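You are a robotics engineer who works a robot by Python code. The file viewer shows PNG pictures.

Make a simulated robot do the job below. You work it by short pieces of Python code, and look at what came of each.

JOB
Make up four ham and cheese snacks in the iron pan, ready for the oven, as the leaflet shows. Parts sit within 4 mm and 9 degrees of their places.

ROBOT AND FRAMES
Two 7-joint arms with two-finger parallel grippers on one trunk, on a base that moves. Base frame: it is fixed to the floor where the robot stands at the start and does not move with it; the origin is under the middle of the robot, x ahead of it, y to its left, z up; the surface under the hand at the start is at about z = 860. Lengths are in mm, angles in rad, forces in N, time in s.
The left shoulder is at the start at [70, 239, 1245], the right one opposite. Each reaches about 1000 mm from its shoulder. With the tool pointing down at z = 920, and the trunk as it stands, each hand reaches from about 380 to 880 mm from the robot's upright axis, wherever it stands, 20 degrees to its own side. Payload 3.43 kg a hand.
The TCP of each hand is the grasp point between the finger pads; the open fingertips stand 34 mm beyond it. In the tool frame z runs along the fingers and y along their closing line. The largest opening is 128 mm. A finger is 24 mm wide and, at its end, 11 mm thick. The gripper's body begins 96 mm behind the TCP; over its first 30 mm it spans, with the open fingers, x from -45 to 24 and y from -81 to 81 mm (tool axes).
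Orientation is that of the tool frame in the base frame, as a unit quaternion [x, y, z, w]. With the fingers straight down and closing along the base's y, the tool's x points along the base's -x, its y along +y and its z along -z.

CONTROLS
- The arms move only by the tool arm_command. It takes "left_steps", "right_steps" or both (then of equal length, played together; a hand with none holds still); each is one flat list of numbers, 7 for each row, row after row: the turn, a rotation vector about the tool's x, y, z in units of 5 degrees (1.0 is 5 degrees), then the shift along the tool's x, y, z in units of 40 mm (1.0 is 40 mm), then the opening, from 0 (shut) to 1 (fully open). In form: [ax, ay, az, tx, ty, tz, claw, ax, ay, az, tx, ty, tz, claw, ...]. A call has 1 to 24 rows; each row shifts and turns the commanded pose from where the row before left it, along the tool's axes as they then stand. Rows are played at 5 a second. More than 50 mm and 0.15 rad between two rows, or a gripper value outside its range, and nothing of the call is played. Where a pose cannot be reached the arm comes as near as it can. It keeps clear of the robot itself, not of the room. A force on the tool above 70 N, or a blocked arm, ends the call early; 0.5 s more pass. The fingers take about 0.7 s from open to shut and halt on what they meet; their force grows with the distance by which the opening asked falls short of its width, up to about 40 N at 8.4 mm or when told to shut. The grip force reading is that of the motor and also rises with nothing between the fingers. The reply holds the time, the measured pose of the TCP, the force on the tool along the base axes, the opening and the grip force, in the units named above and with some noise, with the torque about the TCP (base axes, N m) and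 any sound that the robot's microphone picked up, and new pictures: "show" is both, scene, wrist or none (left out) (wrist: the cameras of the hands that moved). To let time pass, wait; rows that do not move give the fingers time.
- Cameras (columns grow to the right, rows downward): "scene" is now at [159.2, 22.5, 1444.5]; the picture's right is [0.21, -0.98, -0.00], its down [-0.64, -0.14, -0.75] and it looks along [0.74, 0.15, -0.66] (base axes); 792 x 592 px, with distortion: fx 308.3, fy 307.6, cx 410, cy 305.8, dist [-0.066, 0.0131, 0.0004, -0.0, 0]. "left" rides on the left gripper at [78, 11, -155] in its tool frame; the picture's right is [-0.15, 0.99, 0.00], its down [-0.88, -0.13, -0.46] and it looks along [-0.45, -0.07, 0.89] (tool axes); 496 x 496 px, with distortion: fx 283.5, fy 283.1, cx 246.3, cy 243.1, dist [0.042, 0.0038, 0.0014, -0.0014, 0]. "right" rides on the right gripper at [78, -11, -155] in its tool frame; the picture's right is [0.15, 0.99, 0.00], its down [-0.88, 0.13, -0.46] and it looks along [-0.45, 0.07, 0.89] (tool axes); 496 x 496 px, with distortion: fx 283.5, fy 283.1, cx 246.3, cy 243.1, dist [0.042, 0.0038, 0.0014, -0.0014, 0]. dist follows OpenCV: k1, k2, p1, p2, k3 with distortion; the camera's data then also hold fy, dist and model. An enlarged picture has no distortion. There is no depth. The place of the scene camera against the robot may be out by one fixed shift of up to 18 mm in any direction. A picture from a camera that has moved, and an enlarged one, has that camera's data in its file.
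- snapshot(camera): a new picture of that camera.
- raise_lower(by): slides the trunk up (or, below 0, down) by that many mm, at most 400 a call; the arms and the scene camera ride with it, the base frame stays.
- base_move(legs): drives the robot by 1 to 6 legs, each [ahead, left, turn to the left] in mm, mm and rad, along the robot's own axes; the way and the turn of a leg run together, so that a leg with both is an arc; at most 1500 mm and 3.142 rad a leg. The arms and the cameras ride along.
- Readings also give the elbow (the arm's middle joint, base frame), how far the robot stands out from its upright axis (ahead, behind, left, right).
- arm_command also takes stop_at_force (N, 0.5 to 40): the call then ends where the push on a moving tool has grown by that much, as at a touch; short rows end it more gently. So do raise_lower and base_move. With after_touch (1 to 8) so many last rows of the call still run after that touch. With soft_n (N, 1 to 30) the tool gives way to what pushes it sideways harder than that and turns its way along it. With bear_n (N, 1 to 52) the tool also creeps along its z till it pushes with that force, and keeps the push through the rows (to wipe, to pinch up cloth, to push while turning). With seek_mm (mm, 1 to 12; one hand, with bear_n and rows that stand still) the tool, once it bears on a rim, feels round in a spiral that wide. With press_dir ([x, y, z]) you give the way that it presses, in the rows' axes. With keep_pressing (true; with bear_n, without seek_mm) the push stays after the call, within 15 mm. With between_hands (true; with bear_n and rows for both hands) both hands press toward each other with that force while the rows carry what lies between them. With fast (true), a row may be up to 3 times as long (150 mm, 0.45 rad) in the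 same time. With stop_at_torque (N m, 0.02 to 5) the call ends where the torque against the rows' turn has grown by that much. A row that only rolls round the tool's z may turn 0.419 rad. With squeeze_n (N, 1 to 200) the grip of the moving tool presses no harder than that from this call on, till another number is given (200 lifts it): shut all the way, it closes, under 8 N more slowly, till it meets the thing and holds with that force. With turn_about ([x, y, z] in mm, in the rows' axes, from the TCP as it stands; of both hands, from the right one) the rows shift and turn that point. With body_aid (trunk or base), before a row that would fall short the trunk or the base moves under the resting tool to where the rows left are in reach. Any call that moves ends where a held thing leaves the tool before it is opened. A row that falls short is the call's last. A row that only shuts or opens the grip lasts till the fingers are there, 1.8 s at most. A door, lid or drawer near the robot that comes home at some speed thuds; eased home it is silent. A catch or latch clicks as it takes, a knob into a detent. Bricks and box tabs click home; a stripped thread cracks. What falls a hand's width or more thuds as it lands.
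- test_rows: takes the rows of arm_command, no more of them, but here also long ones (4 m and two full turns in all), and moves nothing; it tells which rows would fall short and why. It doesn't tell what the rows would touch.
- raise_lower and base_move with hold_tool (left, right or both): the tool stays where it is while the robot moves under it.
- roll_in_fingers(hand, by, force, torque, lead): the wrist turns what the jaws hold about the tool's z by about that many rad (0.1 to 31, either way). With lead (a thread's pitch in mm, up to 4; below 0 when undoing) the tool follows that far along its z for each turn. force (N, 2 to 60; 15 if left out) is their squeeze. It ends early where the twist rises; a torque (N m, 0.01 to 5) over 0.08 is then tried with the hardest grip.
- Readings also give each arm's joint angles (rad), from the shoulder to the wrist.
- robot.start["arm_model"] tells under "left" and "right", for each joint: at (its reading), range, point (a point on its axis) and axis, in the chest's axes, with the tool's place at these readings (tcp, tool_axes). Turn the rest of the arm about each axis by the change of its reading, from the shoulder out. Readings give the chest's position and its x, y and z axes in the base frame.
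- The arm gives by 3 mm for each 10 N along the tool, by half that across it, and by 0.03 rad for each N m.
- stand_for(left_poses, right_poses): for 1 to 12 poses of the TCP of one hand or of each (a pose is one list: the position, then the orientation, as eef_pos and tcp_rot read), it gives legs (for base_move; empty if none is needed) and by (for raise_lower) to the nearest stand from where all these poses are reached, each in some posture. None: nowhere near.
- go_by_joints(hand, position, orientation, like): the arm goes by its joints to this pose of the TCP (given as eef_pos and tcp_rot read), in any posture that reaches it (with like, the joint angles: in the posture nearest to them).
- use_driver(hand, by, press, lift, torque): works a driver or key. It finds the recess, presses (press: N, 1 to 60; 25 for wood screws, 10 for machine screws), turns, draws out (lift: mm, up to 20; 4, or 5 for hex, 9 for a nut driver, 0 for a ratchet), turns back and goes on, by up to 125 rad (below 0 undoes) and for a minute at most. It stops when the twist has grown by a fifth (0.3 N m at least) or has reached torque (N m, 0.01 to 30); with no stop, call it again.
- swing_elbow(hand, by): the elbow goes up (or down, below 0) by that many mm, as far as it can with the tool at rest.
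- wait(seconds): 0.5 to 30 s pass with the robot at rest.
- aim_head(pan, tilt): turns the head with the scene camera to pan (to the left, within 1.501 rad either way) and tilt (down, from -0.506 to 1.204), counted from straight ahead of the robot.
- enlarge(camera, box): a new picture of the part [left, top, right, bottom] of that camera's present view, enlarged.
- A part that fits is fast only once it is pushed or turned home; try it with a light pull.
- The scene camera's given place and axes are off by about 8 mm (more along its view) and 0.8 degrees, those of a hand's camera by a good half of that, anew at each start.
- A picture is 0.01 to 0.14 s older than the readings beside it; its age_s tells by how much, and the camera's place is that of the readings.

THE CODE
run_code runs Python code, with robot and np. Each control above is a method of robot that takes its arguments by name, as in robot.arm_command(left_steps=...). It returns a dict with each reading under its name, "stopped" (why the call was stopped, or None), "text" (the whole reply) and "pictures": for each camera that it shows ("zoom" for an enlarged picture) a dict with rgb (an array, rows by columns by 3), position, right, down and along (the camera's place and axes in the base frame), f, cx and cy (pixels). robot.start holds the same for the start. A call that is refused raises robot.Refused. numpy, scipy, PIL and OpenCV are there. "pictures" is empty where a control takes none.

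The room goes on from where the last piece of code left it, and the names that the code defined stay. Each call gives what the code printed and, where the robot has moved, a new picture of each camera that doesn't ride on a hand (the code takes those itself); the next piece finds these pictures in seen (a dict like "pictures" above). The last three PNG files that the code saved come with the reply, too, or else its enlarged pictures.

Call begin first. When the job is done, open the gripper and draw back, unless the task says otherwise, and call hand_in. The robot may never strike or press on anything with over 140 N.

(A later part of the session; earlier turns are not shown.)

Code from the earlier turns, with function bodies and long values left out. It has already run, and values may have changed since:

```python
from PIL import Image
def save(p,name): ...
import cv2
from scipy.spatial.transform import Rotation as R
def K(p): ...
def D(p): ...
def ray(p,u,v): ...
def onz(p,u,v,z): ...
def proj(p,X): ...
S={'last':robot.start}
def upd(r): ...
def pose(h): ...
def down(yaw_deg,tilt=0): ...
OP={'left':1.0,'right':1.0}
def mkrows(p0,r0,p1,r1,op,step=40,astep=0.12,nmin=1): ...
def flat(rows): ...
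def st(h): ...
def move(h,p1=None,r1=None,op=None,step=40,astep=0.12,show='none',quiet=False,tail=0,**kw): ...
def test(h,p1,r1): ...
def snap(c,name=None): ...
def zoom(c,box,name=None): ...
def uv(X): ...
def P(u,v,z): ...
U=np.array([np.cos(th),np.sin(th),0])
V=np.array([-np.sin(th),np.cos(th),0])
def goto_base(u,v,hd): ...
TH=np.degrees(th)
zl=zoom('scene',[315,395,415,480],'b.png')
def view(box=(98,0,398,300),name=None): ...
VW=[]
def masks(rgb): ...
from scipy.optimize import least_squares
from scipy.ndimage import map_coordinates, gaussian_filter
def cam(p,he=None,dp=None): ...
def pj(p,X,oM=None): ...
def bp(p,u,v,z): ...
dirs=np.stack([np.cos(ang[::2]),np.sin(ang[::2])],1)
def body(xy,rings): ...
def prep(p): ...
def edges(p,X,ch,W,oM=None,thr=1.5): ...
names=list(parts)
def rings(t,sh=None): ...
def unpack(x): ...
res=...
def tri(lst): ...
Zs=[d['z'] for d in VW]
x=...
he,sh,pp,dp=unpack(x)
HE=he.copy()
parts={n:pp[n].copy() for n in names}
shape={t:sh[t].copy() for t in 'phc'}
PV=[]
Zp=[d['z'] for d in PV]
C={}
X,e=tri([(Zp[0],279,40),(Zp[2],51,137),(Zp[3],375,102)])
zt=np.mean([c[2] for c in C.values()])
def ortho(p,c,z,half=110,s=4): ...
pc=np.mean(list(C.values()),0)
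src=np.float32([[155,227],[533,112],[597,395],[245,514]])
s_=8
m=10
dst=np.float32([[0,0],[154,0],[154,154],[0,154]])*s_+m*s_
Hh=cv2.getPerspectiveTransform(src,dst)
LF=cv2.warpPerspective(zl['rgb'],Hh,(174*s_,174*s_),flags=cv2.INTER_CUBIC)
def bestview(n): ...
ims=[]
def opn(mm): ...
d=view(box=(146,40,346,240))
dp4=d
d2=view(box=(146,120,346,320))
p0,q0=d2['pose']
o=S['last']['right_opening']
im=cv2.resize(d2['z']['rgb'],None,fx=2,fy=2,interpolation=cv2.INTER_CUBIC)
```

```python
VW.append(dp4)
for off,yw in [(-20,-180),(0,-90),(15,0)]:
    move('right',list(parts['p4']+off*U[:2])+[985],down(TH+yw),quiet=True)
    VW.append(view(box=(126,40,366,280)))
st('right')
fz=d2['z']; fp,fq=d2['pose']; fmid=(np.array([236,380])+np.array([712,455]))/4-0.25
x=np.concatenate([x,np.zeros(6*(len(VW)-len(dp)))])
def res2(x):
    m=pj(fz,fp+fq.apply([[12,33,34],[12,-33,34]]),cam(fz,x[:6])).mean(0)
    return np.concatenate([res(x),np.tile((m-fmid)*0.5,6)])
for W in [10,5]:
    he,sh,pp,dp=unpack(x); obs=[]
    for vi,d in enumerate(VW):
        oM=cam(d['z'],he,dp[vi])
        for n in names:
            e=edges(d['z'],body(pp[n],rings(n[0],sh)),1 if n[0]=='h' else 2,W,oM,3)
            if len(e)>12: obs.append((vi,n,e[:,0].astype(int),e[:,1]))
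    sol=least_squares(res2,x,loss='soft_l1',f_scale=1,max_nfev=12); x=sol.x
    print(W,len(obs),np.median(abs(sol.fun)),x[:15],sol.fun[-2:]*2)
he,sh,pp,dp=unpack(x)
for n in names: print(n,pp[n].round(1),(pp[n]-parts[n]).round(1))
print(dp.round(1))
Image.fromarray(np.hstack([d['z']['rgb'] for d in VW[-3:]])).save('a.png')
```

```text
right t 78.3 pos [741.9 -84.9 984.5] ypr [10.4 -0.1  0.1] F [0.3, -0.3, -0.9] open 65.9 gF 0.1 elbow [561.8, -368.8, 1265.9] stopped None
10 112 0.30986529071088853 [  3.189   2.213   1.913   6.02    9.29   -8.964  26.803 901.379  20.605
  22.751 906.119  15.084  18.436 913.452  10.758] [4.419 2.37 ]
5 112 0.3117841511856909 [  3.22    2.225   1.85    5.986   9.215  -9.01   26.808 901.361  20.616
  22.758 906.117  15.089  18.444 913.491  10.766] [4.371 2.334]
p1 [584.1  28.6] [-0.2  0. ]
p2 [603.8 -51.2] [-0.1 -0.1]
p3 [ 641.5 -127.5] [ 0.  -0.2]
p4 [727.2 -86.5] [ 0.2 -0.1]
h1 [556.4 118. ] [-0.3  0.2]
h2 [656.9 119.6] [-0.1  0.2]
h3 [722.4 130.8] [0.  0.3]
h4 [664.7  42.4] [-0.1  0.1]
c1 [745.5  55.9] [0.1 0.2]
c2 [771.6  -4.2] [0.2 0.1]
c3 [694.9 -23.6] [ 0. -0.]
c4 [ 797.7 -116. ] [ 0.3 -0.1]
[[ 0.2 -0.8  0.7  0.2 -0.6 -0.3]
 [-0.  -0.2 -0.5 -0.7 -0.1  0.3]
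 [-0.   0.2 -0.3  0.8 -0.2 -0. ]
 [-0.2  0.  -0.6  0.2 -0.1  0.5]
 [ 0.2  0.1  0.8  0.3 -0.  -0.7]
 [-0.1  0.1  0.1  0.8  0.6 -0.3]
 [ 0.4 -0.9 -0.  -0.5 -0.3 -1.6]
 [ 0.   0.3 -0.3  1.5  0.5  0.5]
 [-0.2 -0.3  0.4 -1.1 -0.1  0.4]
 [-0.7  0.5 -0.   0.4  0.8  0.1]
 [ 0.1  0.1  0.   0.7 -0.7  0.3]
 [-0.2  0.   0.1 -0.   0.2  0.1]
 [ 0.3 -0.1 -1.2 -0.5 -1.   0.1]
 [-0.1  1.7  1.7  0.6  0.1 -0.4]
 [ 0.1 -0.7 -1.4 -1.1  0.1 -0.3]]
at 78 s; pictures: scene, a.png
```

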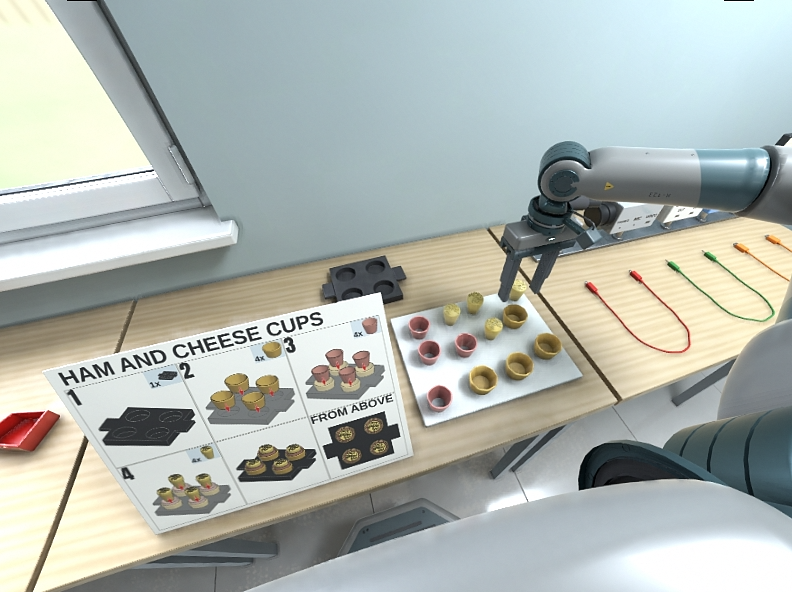

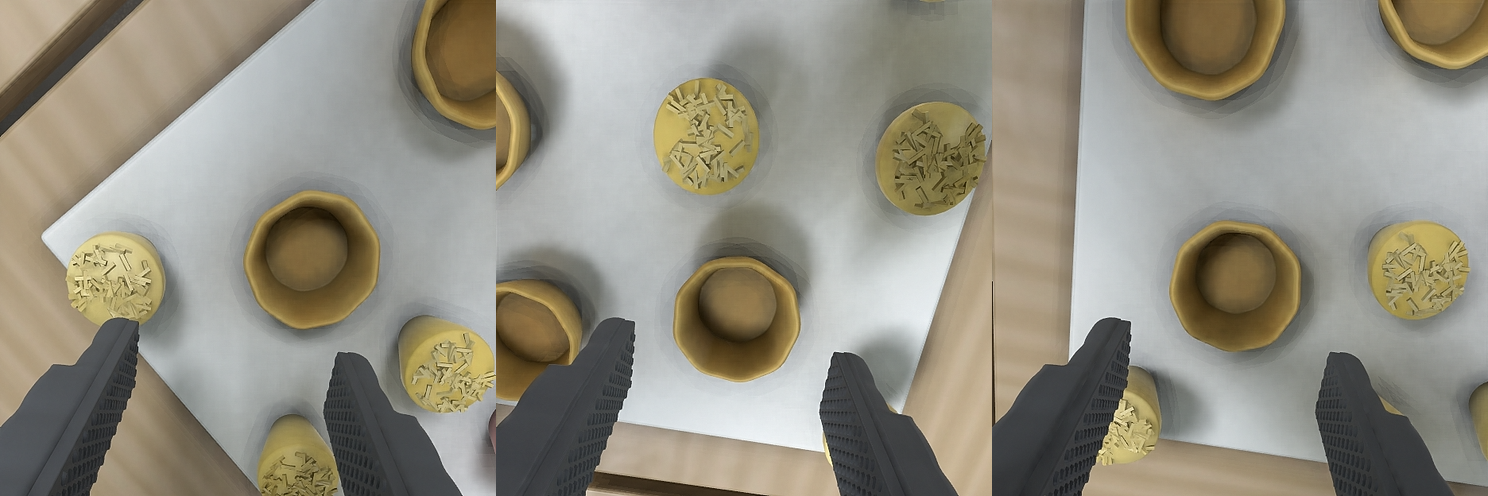

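```python
print([( (d['pose'][1]*R.from_quat([0,1,0,0]).inv()).as_euler('ZYX',degrees=True).round(1), d['pose'][0]) for d in VW[-3:]])
HE=he.copy(); parts={n:pp[n].copy() for n in names}; shape={t:sh[t].copy() for t in 'phc'}
def curyaw():
    y=(pose('right')[1]*R.from_quat([0,1,0,0]).inv()).as_euler('ZYX',degrees=True)[0]-TH
    return (y+285)%360-285   # table-relative, -285..75
def go(xy=None,z=None,yaw=None,op=None,step=40,astep=8,fix=1,quiet=True,**kw):
    p0,r0=pose('right'); y0=curyaw()
    p1=p0.copy()
    if xy is not None: p1[:2]=xy[:2]
    if z is not None: p1[2]=z
    y1=y0 if yaw is None else yaw
    assert -275<y1<56
    if op is not None: OP['right']=op
    n=int(max(1,np.ceil(np.linalg.norm(p1-p0)/step),np.ceil(abs(y1-y0)/astep)))
    rows=[];pc_,rc=p0,r0
    for i in range(1,n+1):
        pn=p0+(p1-p0)*i/n; rn=down(TH+y0+(y1-y0)*i/n)
        rows.append(list((rc.inv()*rn).as_rotvec()/np.radians(5))+list(rc.inv().apply(pn-pc_)/40)+[OP['right']]); pc_,rc=pn,rn
    for i in range(0,len(rows),24):
        r=upd(robot.arm_command(right_steps=flat(rows[i:i+24]),show='none',**kw))
        if r['stopped']: print('STOP',r['stopped']); st('right'); return r
    for k in range(fix):
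        pm,rm=pose('right')
        if np.linalg.norm(pm-p1)>8: print('FAR OFF',pm-p1); st('right'); raise RuntimeError('short')
        if np.linalg.norm(pm-p1)<0.8: break
        r=move('right',p1,down(TH+y1),quiet=True)
    if not quiet: st('right')
    return r
AA=np.radians(np.arange(360))
def polar(img,c,s,rr):
    xs=c[0]+s*rr[:,None]*np.cos(AA); ys=c[1]-s*rr[:,None]*np.sin(AA)
    return map_coordinates(img,[ys,xs],order=1)
def outline(rgb,c,s,ch,r0,r1):
    lab=cv2.cvtColor(rgb.astype(np.float32)/255,cv2.COLOR_RGB2LAB)
    rr=np.arange(r0,r1,.05); pr=polar(gaussian_filter(lab[...,ch],s*0.25),c,s,rr)
    return rr[(-np.gradient(pr,axis=0)).argmax(0)]
def hp(r,lo=2,hi=25):
    F=np.fft.rfft(r); F[:lo]=0; F[hi:]=0; return np.fft.irfft(F,360)
LC=[(378,379),(1009,379),(378,1011),(1009,1011)]
Lp=np.mean([outline(LF,c,8,2,24,28.5) for c in LC],0); Lh=np.mean([outline(LF,c,8,1,20.5,24) for c in LC],0)
def corr(a,b):
    c=np.array([np.corrcoef(np.roll(a,k),b)[0,1] for k in range(360)])
    pk=[k for k in range(360) if c[k]>=c[k-1] and c[k]>c[(k+1)%360]]; pk.sort(key=lambda k:-c[k])
    return [((k+180)%360-180,round(c[k],2)) for k in pk[:3]]
import matplotlib; matplotlib.use('Agg')
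```

```text
[(array([54.4, -0.1, -0.1]), array([766.5, -76.8, 983. ])), (array([-79.9,  -0.3,  -0.4]), array([726.2, -86.3, 986.1])), (array([10.4, -0.1,  0.1]), array([741.9, -84.9, 984.5]))]
Traceback (most recent call last):
  File "code20", line 46, in <module>
    import matplotlib; matplotlib.use('Agg')
    ^^^^^^^^^^^^^^^^^
ModuleNotFoundError: No module named 'matplotlib'
at 78 s; pictures: none, as the robot has not moved
```

```python
def prof(n,p,xy,z):
    im=ortho(p,xy,z,32,6); c=(191.5,191.5)
    return outline(im,c,6,2,23,30) if n[0]=='p' else outline(im,c,6,1,20,26)
PR={}
for n in names[:8]:
    ls=[]
    for vi,d in enumerate(VW):
        oM=cam(d['z']); px=pj(d['z'],body(parts[n],rings(n[0])),oM)
        if px.min()<3 or px.max()>492 or px[:,1].max()>350 or np.linalg.norm(oM[0][:2]-parts[n])/(oM[0][2]-900)>0.33: continue
        ls.append(hp(prof(n,d['z'],parts[n],shape[n[0]][1])))
    PR[n]=np.median(ls,0)
    print(n,len(ls),corr(hp(Lp if n[0]=='p' else Lh),PR[n]))
for n in ['p1','p2','p3']: print(n,corr(PR['p4'],PR[n]))
print(abs(np.fft.rfft(Lp))[1:20]/180); print(abs(np.fft.rfft(PR['p4']))[1:20]/180);print(abs(np.fft.rfft(PR['p1']))[1:20]/180)
```

```text
p1 3 [(119, np.float64(0.57)), (-159, np.float64(0.55)), (38, np.float64(0.53))]
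p2 3 [(-119, np.float64(0.57)), (159, np.float64(0.57)), (77, np.float64(0.51))]
p3 2 [(-80, np.float64(0.59)), (-161, np.float64(0.51)), (2, np.float64(0.5))]
p4 8 [(-173, np.float64(0.58)), (-91, np.float64(0.57)), (106, np.float64(0.51))]
h1 1 [(100, np.float64(0.81)), (-45, np.float64(0.67)), (-116, np.float64(0.62))]
h2 1 [(-167, np.float64(0.86)), (-23, np.float64(0.85)), (49, np.float64(0.8))]
h3 1 [(25, np.float64(0.83)), (-120, np.float64(0.82)), (96, np.float64(0.75))]
h4 7 [(-177, np.float64(0.88)), (39, np.float64(0.87)), (-33, np.float64(0.85))]
p1 [(-68, np.float64(0.98)), (-149, np.float64(0.92)), (13, np.float64(0.91))]
p2 [(-29, np.float64(0.99)), (52, np.float64(0.92)), (-109, np.float64(0.89))]
p3 [(93, np.float64(0.97)), (12, np.float64(0.92)), (173, np.float64(0.9))]
[1.091 0.325 0.524 0.492 0.199 0.175 0.134 0.08  0.346 0.082 0.055 0.118
 0.113 0.055 0.077 0.078 0.052 0.028 0.012]
[0.009 0.032 0.013 0.271 0.01  0.008 0.015 0.013 0.387 0.012 0.008 0.002
 0.002 0.003 0.004 0.003 0.003 0.004 0.003]
[0.045 0.011 0.009 0.242 0.034 0.018 0.017 0.01  0.384 0.005 0.004 0.011
 0.018 0.015 0.004 0.01  0.014 0.01  0.006]
at 78 s; pictures: none, as the robot has not moved
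```

```python
rr=np.arange(17,29,.04)
pol=np.mean([np.stack([polar(LF[...,k].astype(float),c,8,rr) for k in range(3)],-1) for c in LC],0)
lab=cv2.cvtColor((pol/255).astype(np.float32),cv2.COLOR_RGB2LAB)
bb=gaussian_filter(lab[...,2],(2,1)); aa=gaussian_filter(lab[...,1],(2,1))
Lp=np.array([rr[np.where(bb[:,k]>8)[0].max()] for k in range(360)])
w=np.clip(aa-8,0,None)*np.clip(gaussian_filter(lab[...,0],(2,1))-45,0,None)*(rr[:,None]<24)+1e-9; Lh=(w*rr[:,None]).sum(0)/w.sum(0)
im=cv2.resize(pol.astype(np.uint8),(1080,300))
for k in range(360):
    im[int((Lp[k]-17)/.04),k*3:k*3+2]=(0,0,255); im[int((Lh[k]-17)/.04),k*3:k*3+2]=(0,255,0)
Image.fromarray(im).save('a.png')
print(abs(np.fft.rfft(Lp))[1:20]/180);print(abs(np.fft.rfft(Lh))[1:20]/180);print(abs(np.fft.rfft(PR['h4']))[1:20]/180)
for n in names[:8]: print(n,corr(hp(Lp if n[0]=='p' else Lh,3),hp(PR[n],3)))
```

```text
[0.345 0.206 0.019 0.25  0.054 0.014 0.028 0.031 0.405 0.021 0.022 0.011
 0.001 0.019 0.007 0.013 0.01  0.005 0.003]
[0.129 0.113 0.097 0.074 0.283 0.02  0.053 0.031 0.031 0.024 0.024 0.021
 0.017 0.012 0.017 0.014 0.014 0.018 0.007]
[0.003 0.086 0.088 0.054 0.34  0.034 0.031 0.026 0.028 0.025 0.022 0.021
 0.018 0.014 0.015 0.017 0.016 0.012 0.01 ]
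p1 [(40, np.float64(0.97)), (-41, np.float64(0.93)), (120, np.float64(0.9))]
p2 [(79, np.float64(0.98)), (160, np.float64(0.92)), (-2, np.float64(0.91))]
p3 [(-160, np.float64(0.98)), (120, np.float64(0.92)), (-79, np.float64(0.9))]
p4 [(108, np.float64(0.98)), (27, np.float64(0.93)), (-172, np.float64(0.91))]
h1 [(172, np.float64(0.92)), (-43, np.float64(0.8)), (100, np.float64(0.73))]
h2 [(50, np.float64(0.96)), (-166, np.float64(0.86)), (-23, np.float64(0.8))]
h3 [(97, np.float64(0.95)), (-119, np.float64(0.82)), (24, np.float64(0.81))]
h4 [(40, np.float64(0.95)), (-176, np.float64(0.87)), (-34, np.float64(0.83))]
at 78 s; pictures: a.png
```

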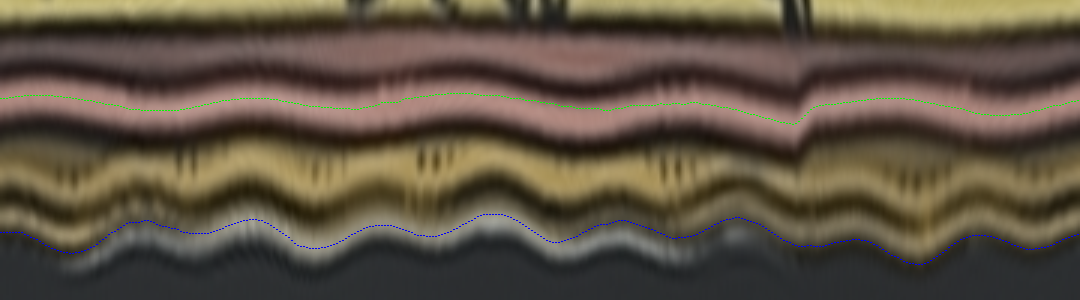

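```python
YAW=dict(p1=40,p2=79,p3=-160,p4=108,h1=172,h2=50,h3=97,h4=40,c1=45,c2=-45,c3=48,c4=-106)
print('leaflet base corner',uv(bp(Zs[7],432,357,862)),uv(bp(Zs[7],495,180,862)))
def Ux(xy): return np.array([xy[0],xy[1],0.])
def wellfit(p,xy,z,r0=26.5):
    im=ortho(p,xy,z,36,5).astype(float).mean(2); im=gaussian_filter(np.log(im+8),1.0)
    c=np.array([179.5,179.5]); r=r0
    for W in (4,2,1.2):
        rr=np.arange(r-W,r+W,.05); g=np.gradient(polar(im,c,5,rr),axis=0); e=rr[g.argmax(0)]
        s=least_squares(lambda a:a[0]+a[1]*np.cos(AA)+a[2]*np.sin(AA)-e,[r,0,0],loss='cauchy',f_scale=.2).x
        c=c+5*np.array([s[1],-s[2]]); r=s[0]
    d=(c-179.5)/5
    return xy[:2]-d[0]*V[:2]-d[1]*U[:2],r
W0={'FL':P(968,124,0)[:2],'FR':P(970.5,44,0)[:2],'NL':P(888,121.5,0)[:2],'NR':P(890.5,41.5,0)[:2]}
wells={}
for k,xy in W0.items():
    l=[wellfit(p,xy,878) for p in Zp]
    print(k,[(uv(Ux(a))[:2].round(1).tolist(),round(b,1)) for a,b in l]); wells[k]=np.mean([a for a,b in l],0)
pc=np.mean(list(wells.values()),0)
go(z=1010,yaw=0); go(pc,990,0,op=0.0); go(pc,928,0,quiet=False)
r=go(z=905,step=3,fix=0,stop_at_force=2.5); st('right')
r=upd(robot.wait(seconds=0.5)); print(r['right_mean force'],r['right_eef_pos'])
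go(z=990,quiet=False)
```

```text
leaflet base corner [689.655  88.964 862.   ] [570.167  88.308 862.   ]
FL [([965.5, 124.9], np.float64(26.3)), ([967.7, 124.0], np.float64(26.3)), ([967.2, 123.5], np.float64(26.5)), ([965.7, 123.9], np.float64(26.2))]
FR [([968.4, 45.0], np.float64(26.3)), ([970.4, 44.5], np.float64(26.4)), ([969.7, 43.7], np.float64(26.4)), ([968.5, 44.1], np.float64(26.4))]
NL [([885.8, 122.1], np.float64(26.4)), ([888.2, 121.2], np.float64(26.5)), ([887.4, 120.9], np.float64(26.5)), ([886.0, 121.3], np.float64(26.3))]
NR [([888.6, 42.1], np.float64(26.5)), ([890.9, 41.8], np.float64(26.5)), ([890.0, 41.1], np.float64(26.5)), ([888.8, 41.4], np.float64(26.5))]
right t 85.1 pos [897.1 247.6 926. ] ypr [10.2  0.1  0.1] F [1.0, -0.5, 0.5] open 0.0 gF 31.2 elbow [740.7, -48.9, 1238.6] stopped None
STOP stopped in row 7 (right hand): the force on the tool changed by as much as was asked; the commanded pose now lies on the row's line, as far along as the tool got
right t 87.0 pos [894.7 248.2 913.9] ypr [10.3 -0.3 -0.1] F [0.5, 0.4, -0.5] open 0.0 gF 31.4 elbow [740.8, -47.0, 1232.3] stopped stopped in row 7 (right hand): the force on the tool changed by as much as was asked; the commanded pose now lies on the row's line, as far along as the tool got
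right t 87.0 pos [894.7 248.2 913.9] ypr [10.3 -0.3 -0.1] F [0.5, 0.4, -0.5] open 0.0 gF 31.4 elbow [740.8, -47.0, 1232.3] stopped stopped in row 7 (right hand): the force on the tool changed by as much as was asked; the commanded pose now lies on the row's line, as far along as the tool got
[0.1, 0.04, 0.21] [895.2, 248.4, 913.9]
right t 90.0 pos [895.8 249.5 990. ] ypr [10.2  0.   0. ] F [0.4, 0.8, 0.3] open 0.0 gF 31.0 elbow [739.7, -52.9, 1271.6] stopped None
at 90 s; pictures: scene
```

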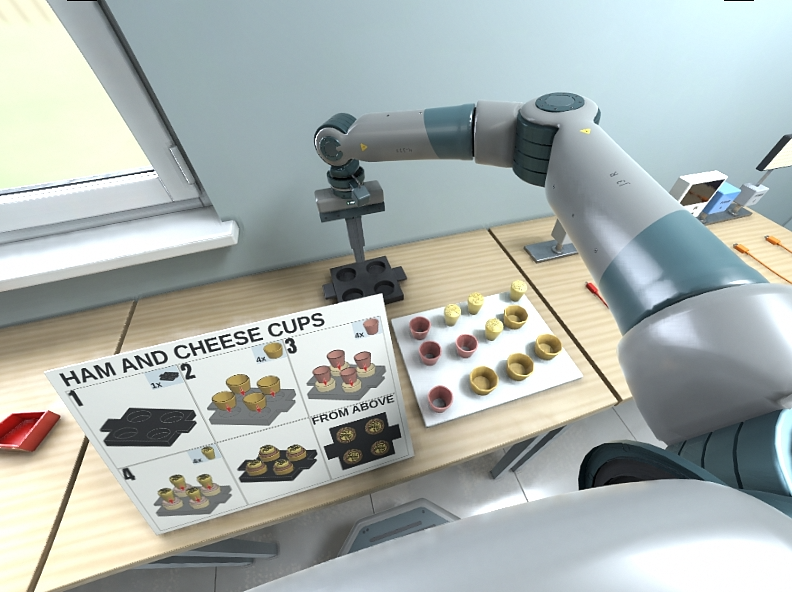

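```python
def step(d):
    p0,q=pose('right'); r=upd(robot.arm_command(right_steps=[0,0,0]+[float(a) for a in q.inv().apply(d)/40]+[OP['right']],show='none'))
    p1=pose('right')[0]; upd(robot.wait(seconds=0.5)); p2=pose('right')[0]
    print(d,(p1-p0).round(1),(p2-p0).round(1),p2)
for d in [[0,0,0],[0,0,0],[1,0,0],[1,0,0],[1,0,0],[-1,0,0],[-1,0,0],[0,1,0],[0,1,0],[0,-2,0],[0,0,-2],[0,0,-10],[0,0,-10],[0,0,10],[0,0,12]]: step(np.array(d,float))
```

```text
[0. 0. 0.] [ 0.  -0.1  0. ] [-0.1  0.   0. ] [895.7 249.5 990. ]
[0. 0. 0.] [0. 0. 0.] [0.1 0.  0. ] [895.8 249.5 990. ]
[1. 0. 0.] [-1.4  0.  -0.1] [ 1.2 -0.9 -0.3] [897.  248.6 989.7]
[1. 0. 0.] [ 0.6 -0.3 -1.6] [ 0.4  0.1 -1.6] [897.4 248.7 988.1]
[1. 0. 0.] [-1.   0.5  1.7] [-0.9  0.5  1.6] [896.5 249.2 989.7]
[-1.  0.  0.] [0.  0.1 0. ] [0.  0.1 0. ] [896.5 249.3 989.7]
[-1.  0.  0.] [ 0.2 -0.4  0.1] [ 0.2 -0.1  0.2] [896.7 249.2 989.9]
[0. 1. 0.] [ 0.   0.1 -0.1] [ 0.2 -0.4 -0.6] [896.9 248.8 989.3]
[0. 1. 0.] [-0.5  2.4  0.2] [-0.5  2.6  0.2] [896.4 251.4 989.5]
[ 0. -2.  0.] [ 0.2 -1.9 -0.4] [ 0.9 -2.  -0.4] [897.3 249.4 989.1]
[ 0.  0. -2.] [-0.7 -0.9 -2. ] [-0.8 -0.8 -2.2] [896.5 248.6 986.9]
[  0.   0. -10.] [ -1.    0.3 -10.2] [ -1.2   0.4 -10.3] [895.3 249.  976.6]
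[  0.   0. -10.] [ 1.2 -0.3 -9.3] [ 1.  -0.4 -9.5] [896.3 248.6 967.1]
[ 0.  0. 10.] [-0.9 -0.1 11.1] [-0.8  0.  11.3] [895.5 248.6 978.4]
[ 0.  0. 12.] [ 1.1 -0.1 10.8] [ 0.9 -0.5 11.2] [896.4 248.1 989.6]
at 106 s; pictures: scene
```

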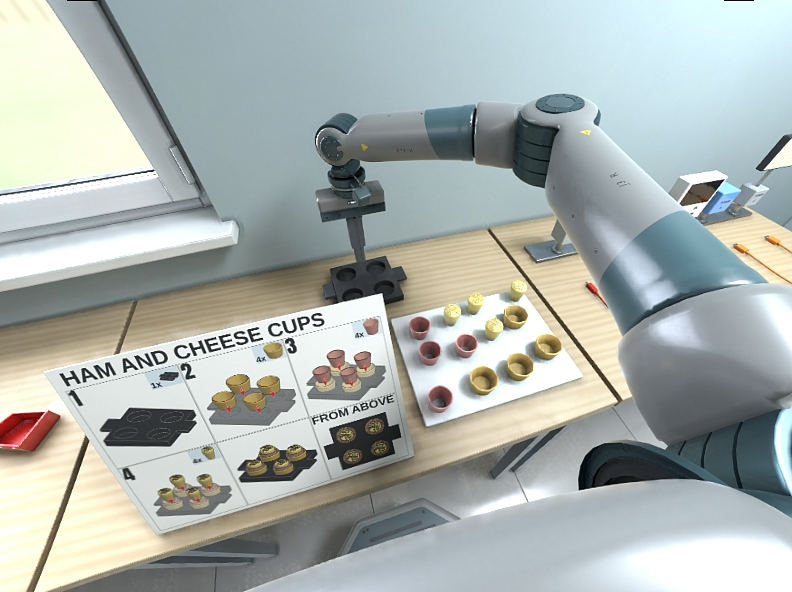

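```python
CMD={'p':np.array([896.5,248.8,989.4]),'r':down(TH)}
TGT={'p':CMD['p'].copy(),'y':0.0}
def go(xy=None,z=None,yaw=None,op=None,step=40,astep=8,quiet=True,g=0.35,tail=0,**kw):
    p0,r0=CMD['p'].copy(),CMD['r']; y0=TGT['y']; p1=TGT['p'].copy()
    if xy is not None: p1[:2]=xy[:2]
    if z is not None: p1[2]=z
    y1=y0 if yaw is None else yaw
    assert -292<y1<50
    if op is not None: OP['right']=op
    n=int(max(1,np.ceil(np.linalg.norm(p1-p0)/step),np.ceil(abs(y1-y0)/astep)))
    rows=[];pc_,rc=p0,r0
    for i in range(1,n+1):
        pn=p0+(p1-p0)*i/n; rn=down(TH+y0+(y1-y0)*i/n)
        rows.append(list((rc.inv()*rn).as_rotvec()/np.radians(5))+list(rc.inv().apply(pn-pc_)/40)+[OP['right']]); pc_,rc=pn,rn
    rows+=[[0]*6+[OP['right']]]*tail
    for i in range(0,len(rows),24):
        r=upd(robot.arm_command(right_steps=flat(rows[i:i+24]),show='none',**kw))
        if r['stopped']:
            pm,rm=pose('right'); d=(p1-p0)/max(1e-6,np.linalg.norm(p1-p0))
            CMD['p']=p0+d*((pm-p0)@d); CMD['r']=rm if abs(y1-y0)>1 else rc; TGT['p']=CMD['p'].copy(); TGT['y']=curyaw() if abs(y1-y0)>1 else y1
            print('STOP',r['stopped'][:90]); st('right')
            if 'stop_at_force' not in kw: raise RuntimeError('stopped')
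            return r
    pm,rm=pose('right'); TGT['p']=p1; TGT['y']=y1
    CMD['p']=p1+g*(pm-p1); CMD['r']=rc*R.from_rotvec(g*(rc.inv()*rm).as_rotvec())
    if np.linalg.norm(pm-p1)>6 or (rc.inv()*rm).magnitude()>0.04:
        st('right'); print(r['text']); raise RuntimeError('short')
    if not quiet: st('right'); print('   err',(pm-p1).round(1))
    return r
def st(h):
    r=S['last']; p,q=pose(h)
    e=(q*R.from_quat([0,1,0,0]).inv()).as_euler('ZYX',degrees=True)
    print('t',r['time'],'pos',p.round(1),'uv',uv(p)[:2].round(1),'ypr',(e-[TH,0,0]).round(1),'F',r[h+'_contact_force'],'open',r[h+'_opening'],'gF',r[h+'_gripper_force'],[l for l in r['text'].split('\n') if 'sound' in l or 'heard' in l])
def grip(op,**kw):
    OP['right']=op
    r=upd(robot.arm_command(right_steps=flat([[0]*6+[op]]*3),show='none',**kw)); st('right'); return r
def locate(p,n,xy,rg=None,W=(12,5,3),freez=False):
    rg=rings(n[0]) if rg is None else rg; a=np.array([xy[0],xy[1],0.])
    B=lambda a:body(a[:2],[(r_,z_+a[2]) for r_,z_ in rg])
    for w in W:
        e=edges(p,B(a),1 if n[0]=='h' else 2,w,None,2.5); k=e[:,0].astype(int)
        s=least_squares(lambda a:np.r_[(pj(p,B(a))@dirs[k].T).max(0)-e[:,1],a[2]*(0.05 if freez else 50)],a,loss='soft_l1'); a=s.x
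    return a,len(k),float(np.median(abs(s.fun)))
def overlay(p,Xs,name=None,sc=2):
    im=cv2.resize(p['rgb'],None,fx=sc,fy=sc,interpolation=cv2.INTER_CUBIC)
    for X,c in Xs:
        for px in pj(p,X): cv2.circle(im,tuple(int(round(a*sc+(sc-1)/2)) for a in px),1,c,-1)
    if name: Image.fromarray(im).save(name)
    return im
BOX=(146,110,346,310)
def hover(n,yaw,opmm,z=975):
    go(z=max(1000,TGT['p'][2])); go(parts[n],1000,yaw,op=opn(opmm)); go(z=z)
    d=view(BOX); a,k,e=locate(d['z'],n,parts[n]); print(n,'shift',(a[:2]-parts[n]).round(1),k,round(e,2))
    overlay(d['z'],[(body(a,rings(n[0])),(0,0,255))],'a.png'); st('right'); return a[:2]
go(P(860,-20,0),1010,0)
a=hover('p1',20,66)
```

```text
t 110.6 pos [ 619.4   41.1 1001.8] uv [616.8 -69.8] ypr [17.6  0.1  0.2] F [-0.3, 0.0, 0.4] open 65.7 gF 0.0 []
time: 110.6
left_eef_pos: [500.1, 683.0, 1301.4]
left_tcp_rot: [-0.088, 0.996, 0.0, 0.0]
left_contact_force: [1.0, 0.5, -0.7]
left_ft_torque: [0.0, -0.02, 0.0]
left_opening: 128.0
left_gripper_force: 0.1
left_joint angles: [2.583, 1.239, -1.859, 2.04, 2.187, -2.009, 0.894]
left_elbow: [255.7, 857.9, 1377.6]
right_eef_pos: [619.4, 41.1, 1001.8]
right_tcp_rot: [-0.241, 0.971, 0.002, -0.001]
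right_contact_force: [-0.3, 0.0, 0.4]
right_ft_torque: [0.0, -0.02, 0.03]
right_opening: 65.7
right_gripper_force: 0.0
right_joint angles: [1.744, 0.948, -1.787, 2.517, -1.573, 1.442, -1.892]
right_elbow: [639.1, -294.5, 1284.4]
right hand out of reach, approached as far as the arm can: row 8 (row 8: joint 4 at its end (1 is at the shoulder); short by 38.0 mm and 0.052 rad)
right joints allow a turn about the tool's z of: [4.887, -1.047]
trunk travel left (down, up): [-720.0, 220.0]
robot x, y, heading: [200.9, 203.0, 0.176]
stands out: [435.0, 299.0, 713.0, 643.0]
chest position: [204.2, 204.6, 1239.7]
chest axes: [[0.9846, 0.1746, -0.0028], [-0.1746, 0.9846, -0.0005], [0.0026, 0.001, 1.0]]
head pan, tilt: [-0.298, 0.85]
Traceback (most recent call last):
  File "code25", line 57, in <module>
    a=hover('p1',20,66)
  File "code25", line 53, in hover
    go(z=max(1000,TGT['p'][2])); go(parts[n],1000,yaw,op=opn(opmm)); go(z=z)
                                 ~~^^^^^^^^^^^^^^^^^^^^^^^^^^^^^^^^
  File "code25", line 28, in go
    st('right'); print(r['text']); raise RuntimeError('short')
                                   ^^^^^^^^^^^^^^^^^^^^^^^^^^^
RuntimeError: short
at 111 s; pictures: scene
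```

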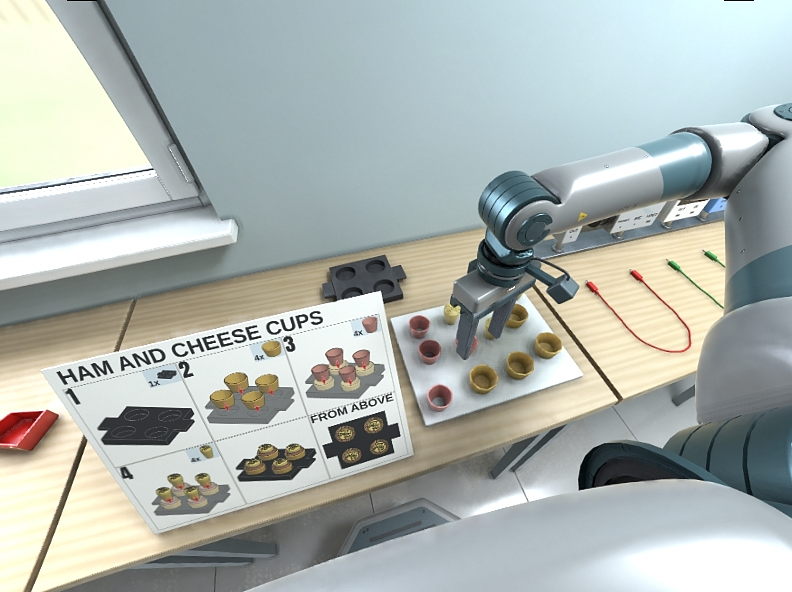

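```python
def resync():
    pm,rm=pose('right'); CMD['p']=pm.copy(); CMD['r']=rm; TGT['p']=pm.copy(); TGT['y']=curyaw()
resync()
move('right',pose('right')[0]+60*U+np.array([0,0,20])-40*V,down(TH+10))
r=goto_base(180,185,0.176)
resync(); st('right')
for xy,z,yw in [(parts['p1'],1000,20),(parts['p1'],926,20),(parts['h1'],1000,0),(parts['h1'],930,0),(wells['FL'],915,-18),(wells['FL'],1010,-18)]:
    test('right',list(xy)+[z],down(TH+yw))
```

```text
t 111.7 pos [ 685.3   13.9 1019.7] uv [ 676.8 -108.3] ypr [ 9.9  0.2 -0.2] F [0.4, -0.2, -0.2] open 65.7 gF 0.1 []
None [143.4, 215.7, 0.167] [179.513 186.722   0.   ]
t 113.6 pos [ 626.1   23.6 1020. ] uv [620.3 -88.3] ypr [ 9.9  0.2 -0.3] F [-0.4, 0.4, 0.1] open 65.7 gF 0.0 []
every row is in reach
every row is in reach
every row is in reach
every row is in reach
every row is in reach
every row is in reach
at 114 s; pictures: scene
```

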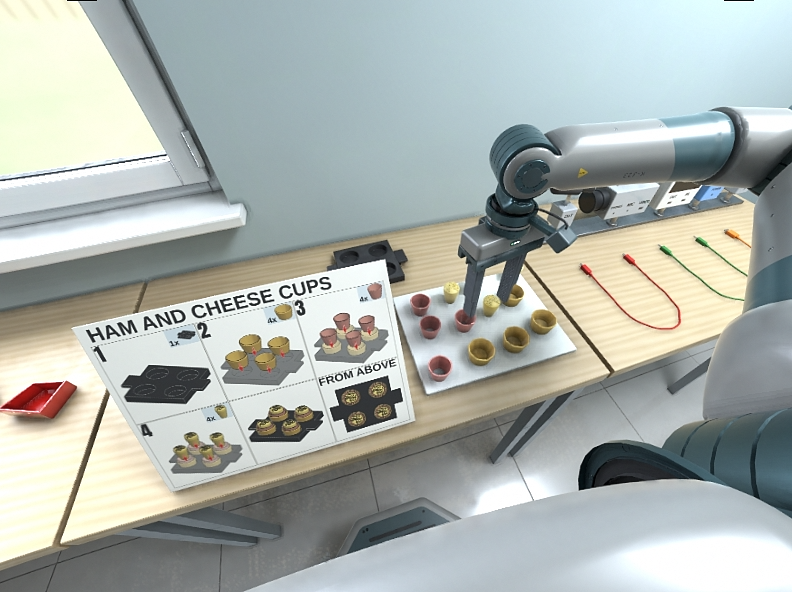

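```python
a=hover('p1',20,66)
```

```text
p1 shift [0.4 0.3] 36 0.58
t 116.3 pos [584.   28.2 975.3] uv [579.7 -76.2] ypr [19.8  0.   0. ] F [-0.5, 0.4, -0.3] open 65.7 gF 0.2 []
at 116 s; pictures: scene, a.png
```

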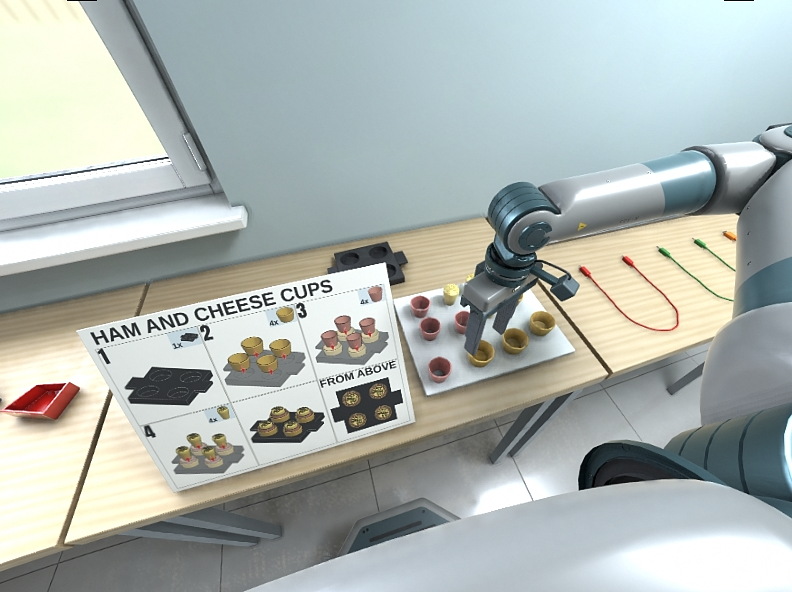

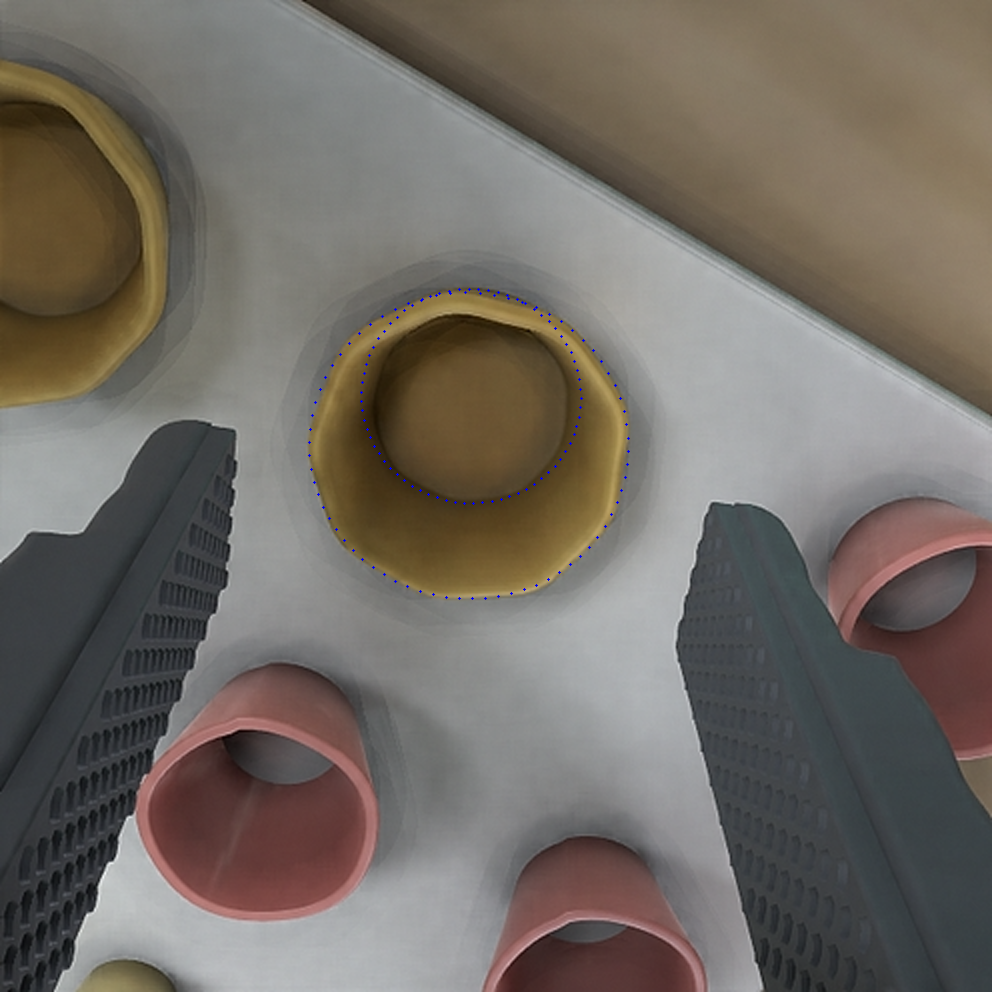

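```python
GO=np.array([0.,-1.0,0])  # where the grip's middle appears, tool axes
def tcp_for(xy,yaw,off): return np.array(xy[:2])-down(TH+yaw).apply([off[0],off[1],0])[:2]
go(tcp_for(a,20,GO),945,op=opn(64)); go(z=928,step=6,stop_at_force=4,quiet=False)
d=view(BOX); i1=overlay(d['z'],[],sc=1); b,k,e=locate(d['z'],'p',a); p0,q0=d['pose']; print('before',q0.inv().apply(np.r_[b[:2],901.4]-p0),k,e)
r=grip(0.0,squeeze_n=4); print(r['text'])
d=view(BOX); i2=overlay(d['z'],[],sc=1); b,k,e=locate(d['z'],'p',a); p0,q0=d['pose']; print('after',q0.inv().apply(np.r_[b[:2],901.4]-p0),k,e)
Image.fromarray(np.hstack([i1,i2])).save('a.png')
```

```text
STOP stopped in row 3 (right hand): the force on the tool changed by as much as was asked; the 
t 118.5 pos [583.9  29.9 937.9] uv [579.9 -74.5] ypr [19.9  0.1  0. ] F [-0.4, 0.5, 0.6] open 64.0 gF 0.1 []
before [ 0.75   0.465 37.2  ] 1 1.810337540926122e-06
t 123.5 pos [584.1  31.1 939.4] uv [580.3 -73.4] ypr [20.   0.1  0. ] F [-1.0, 0.7, 2.3] open 0.1 gF 3.0 []
time: 123.5
left_eef_pos: [442.9, 694.9, 1301.1]
left_tcp_rot: [-0.088, 0.996, 0.0, 0.0]
left_contact_force: [0.2, 0.2, -0.2]
left_mean force: [0.01, -0.08, -0.07]
left_ft_torque: [0.02, 0.0, -0.02]
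left_opening: 128.0
left_gripper_force: 0.1
left_joint angles: [2.581, 1.244, -1.866, 2.049, 2.182, -2.002, 0.894]
left_elbow: [194.6, 869.3, 1380.4]
right_eef_pos: [584.1, 31.1, 939.4]
right_tcp_rot: [-0.261, 0.965, 0.0, -0.001]
right_contact_force: [-1.0, 0.7, 2.3]
right_mean force: [-0.15, -0.08, 0.7]
right_ft_torque: [0.02, 0.02, 0.01]
right_opening: 0.1
right_gripper_force: 3.0
right_joint angles: [1.613, 0.998, -1.873, 2.436, -1.761, 1.382, -2.04]
right_elbow: [566.1, -301.0, 1244.2]
right joints allow a turn about the tool's z of: [5.061, -0.873]
trunk travel left (down, up): [-725.0, 215.0]
robot x, y, heading: [143.3, 215.6, 0.167]
stands out: [450.0, 299.0, 714.0, 658.0]
chest position: [147.5, 216.3, 1245.7]
chest axes: [[0.9847, 0.1743, -0.0026], [-0.1743, 0.9847, -0.0005], [0.0025, 0.001, 1.0]]
head pan, tilt: [-0.298, 0.85]
Traceback (most recent call last):
  File "code28", line 7, in <module>
    d=view(BOX); i2=overlay(d['z'],[],sc=1); b,k,e=locate(d['z'],'p',a); p0,q0=d['pose']; print('after',q0.inv().apply(np.r_[b[:2],901.4]-p0),k,e)
                                                   ~~~~~~^^^^^^^^^^^^^^
  File "code25", line 42, in locate
    e=edges(p,B(a),1 if n[0]=='h' else 2,w,None,2.5); k=e[:,0].astype(int)
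                                                        ~^^^^^
IndexError: too many indices for array: array is 1-dimensional, but 2 were indexed
at 124 s; pictures: scene, 194_zoom.png, 198_zoom.png
```

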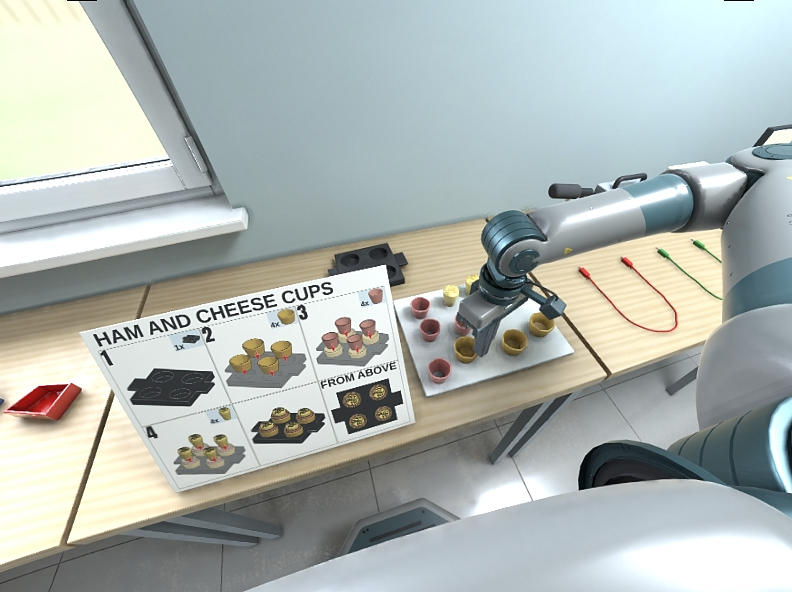

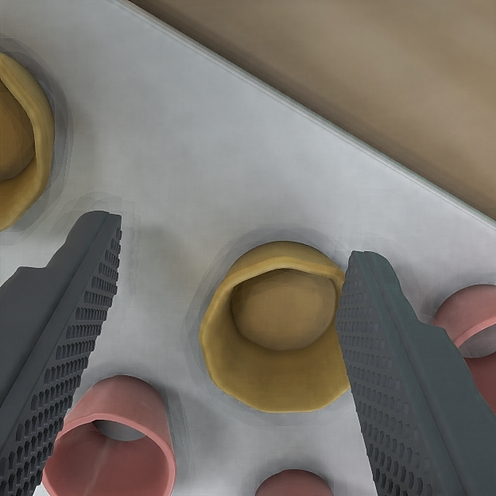

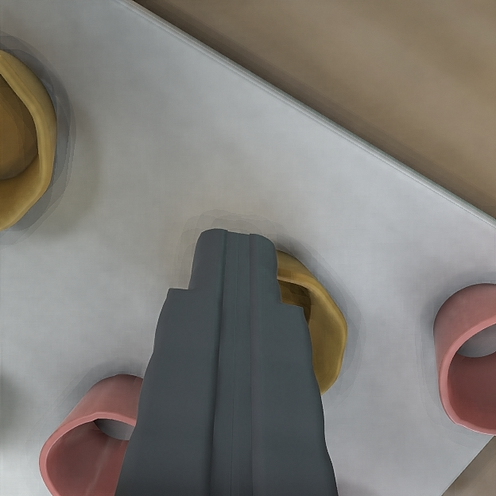

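```python
resync(); go(z=950,step=4); go(z=990,step=10,op=0.0); go(op=opn(70),tail=3,quiet=False)
d=view((96,60,396,360)); save(d['z'],'a.png')
zoom('scene',[385,265,585,405],'b.png')
```

```text
t 127.4 pos [584.8  31.1 991.5] uv [581.  -73.5] ypr [19.9 -0.2 -0.2] F [0.2, -0.2, -0.2] open 69.8 gF 0.0 []
   err [0.6 0.  1.5]
at 128 s; pictures: scene, a.png, b.png
```

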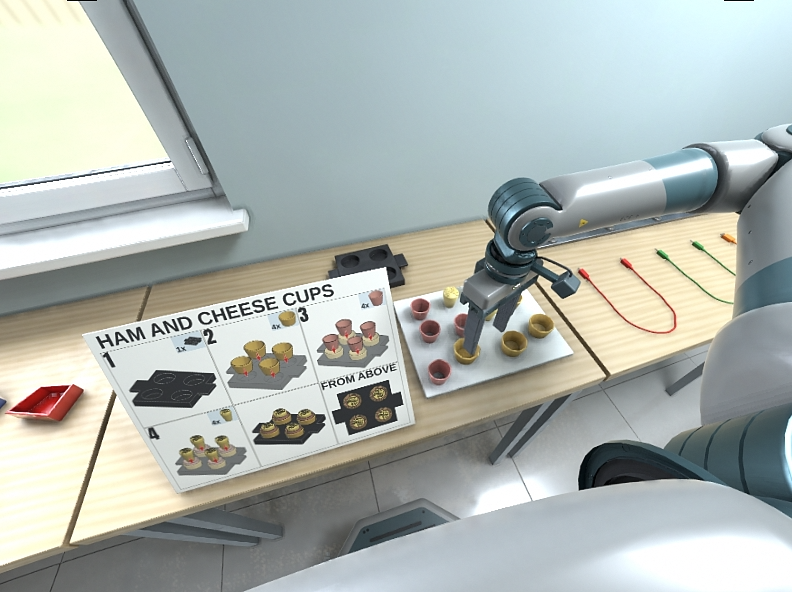

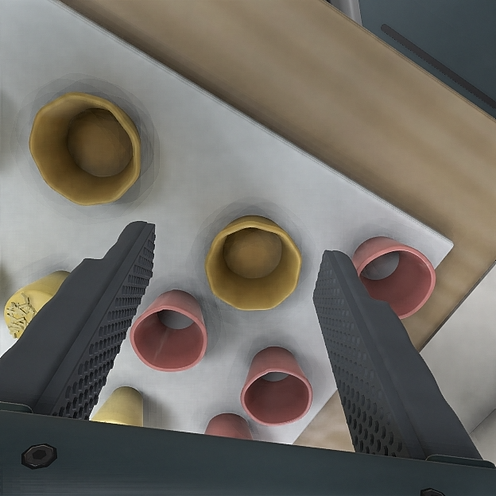

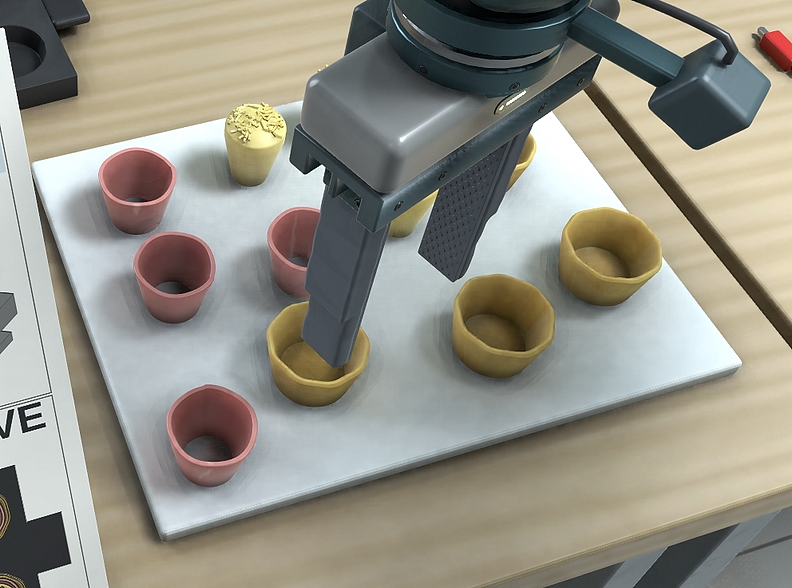

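```python
g0=bp(d['z'],253,267,901.4)[:2]; b,k,e=locate(d['z'],'p',g0); print(b,k,e,b[:2]-parts['p1'])
parts['p1']=b[:2].copy()
def yawof(n,p,xy,z=None):
    z=shape[n[0]][1] if z is None else z
    return corr(hp(Lp if n[0]=='p' else Lh,3),hp(prof(n,p,xy,z),3))
print(yawof('p1',d['z'],b))
go(tcp_for(b,20,GO),968,20,step=10)
d=view(BOX); b,k,e=locate(d['z'],'p',b); print(b,k,e,yawof('p1',d['z'],b)); i1=overlay(d['z'],[(body(b,rings('p')),(0,0,255))],sc=1)
go(tcp_for(b,20,GO),945,op=opn(65),step=6)
d=view(BOX); b2,k,e=locate(d['z'],'p',b); print(b2,k,e); i2=overlay(d['z'],[(body(b2,rings('p')),(0,0,255))],sc=1)
Image.fromarray(np.hstack([i1,i2])).save('a.png'); st('right')
```

```text
[600.519  53.692   0.   ] 36 0.3748200963058821 [16.437 25.141]
[(-162, np.float64(0.53)), (117, np.float64(0.47)), (-81, np.float64(0.46))]
[598.909  53.853   0.001] 36 0.653869129271726 [(118, np.float64(0.79)), (38, np.float64(0.77)), (-43, np.float64(0.73))]
[598.317  53.238   0.001] 34 0.6481818542933979
t 131.8 pos [597.4  54.5 944.3] uv [597.6 -52.7] ypr [20.  0.  0.] F [1.1, 0.0, -0.2] open 65.1 gF 0.1 []
at 132 s; pictures: scene, a.png
```

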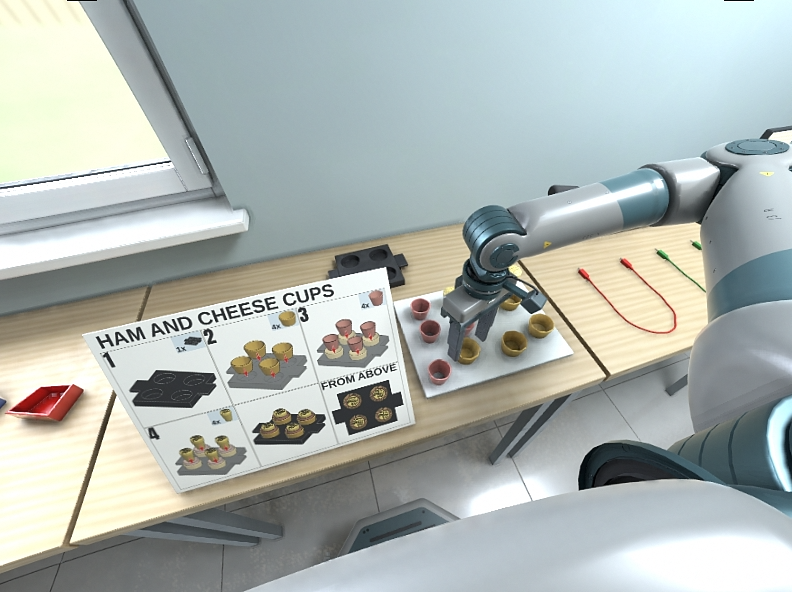

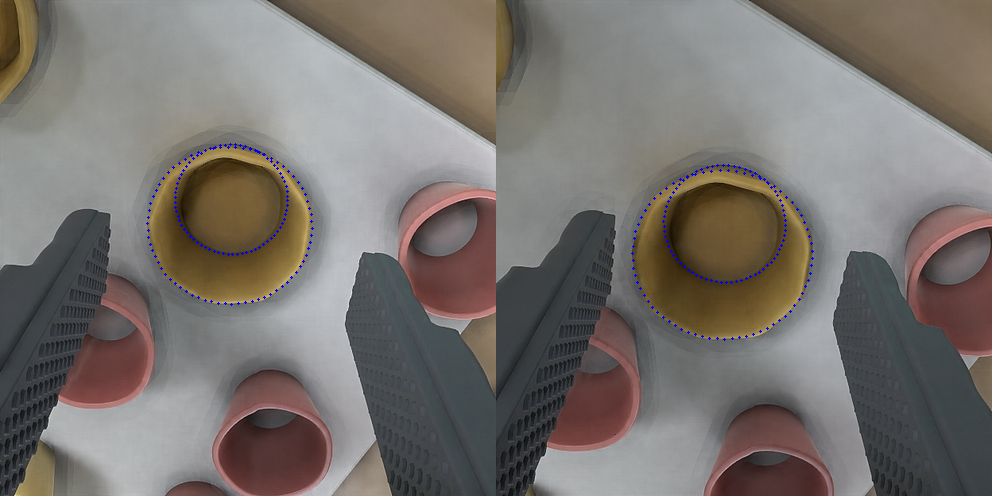

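```python
def inhand(t,dz,d=None,name=None):
    d=view(BOX) if d is None else d; p0,q0=d['pose']; rg=rings(t); top=p0[2]-dz
    rg=[(r_,z_-rg[0][1]+top) for r_,z_ in rg]
    a=p0+q0.apply([GO[0],GO[1],dz]); a=np.array([a[0],a[1],0.]); p=d['z']
    B=lambda a:body(a[:2],[(r_,z_+a[2]) for r_,z_ in rg])
    for w in (12,6,4):
        e=edges2(p,B(a),1 if t=='h' else 2,w,2.0); k=e[:,0].astype(int)
        s=least_squares(lambda a:np.r_[(pj(p,B(a))@dirs[k].T).max(0)-e[:,1],a[2]*50],a,loss='soft_l1'); a=s.x
    off=q0.inv().apply(np.r_[a[:2],top]-p0); print('in hand',off.round(1),len(k),round(float(np.median(abs(s.fun))),2))
    return off,overlay(p,[(B(a),(0,0,255))],name,sc=1),d
def edges2(p,X,ch,W,thr):
    lab=prep(p); px=pj(p,X); s=px@dirs.T; idx=s.argmax(0); out=[]; t=np.arange(-W,W+.01,.5)
    for k,i in enumerate(idx):
        pts=px[i]+t[:,None]*dirs[k]
        if pts.min()<2 or pts.max()>lab.shape[1]-3: continue
        pr=map_coordinates(lab[...,ch],pts[:,::-1].T,order=1); g=-np.gradient(pr)*2; j=g.argmax()
        if g[j]<thr or j==0 or j==len(t)-1: continue
        out.append((k,s[i,k]+t[j]))
    return np.array(out)
go(tcp_for(b2,20,GO),940,step=5)
r=go(z=928,step=4,stop_at_force=4,quiet=False)
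if not r['stopped']:
    o1,i1,_=inhand('p',pose('right')[0][2]-901.4)
    r=grip(0.0,squeeze_n=4)
    o2,i2,_=inhand('p',pose('right')[0][2]-901.4); DZ=pose('right')[0][2]-901.4
    Image.fromarray(np.hstack([i1,i2])).save('a.png')
```

```text
t 133.7 pos [597.8  55.1 928. ] uv [598.1 -52.2] ypr [20.   0.1  0. ] F [0.0, -0.4, -1.1] open 65.1 gF 0.0 []
   err [-0.  1.  0.]
in hand [-1.5 -2.8 26.6] 36 0.96
t 136.0 pos [598.1  54.6 928.2] uv [598.3 -52.8] ypr [20.   0.1  0.4] F [0.1, 0.6, 2.0] open 47.3 gF 5.1 []
in hand [ 1.2 -2.1 26.8] 18 0.79
at 136 s; pictures: scene, a.png
```

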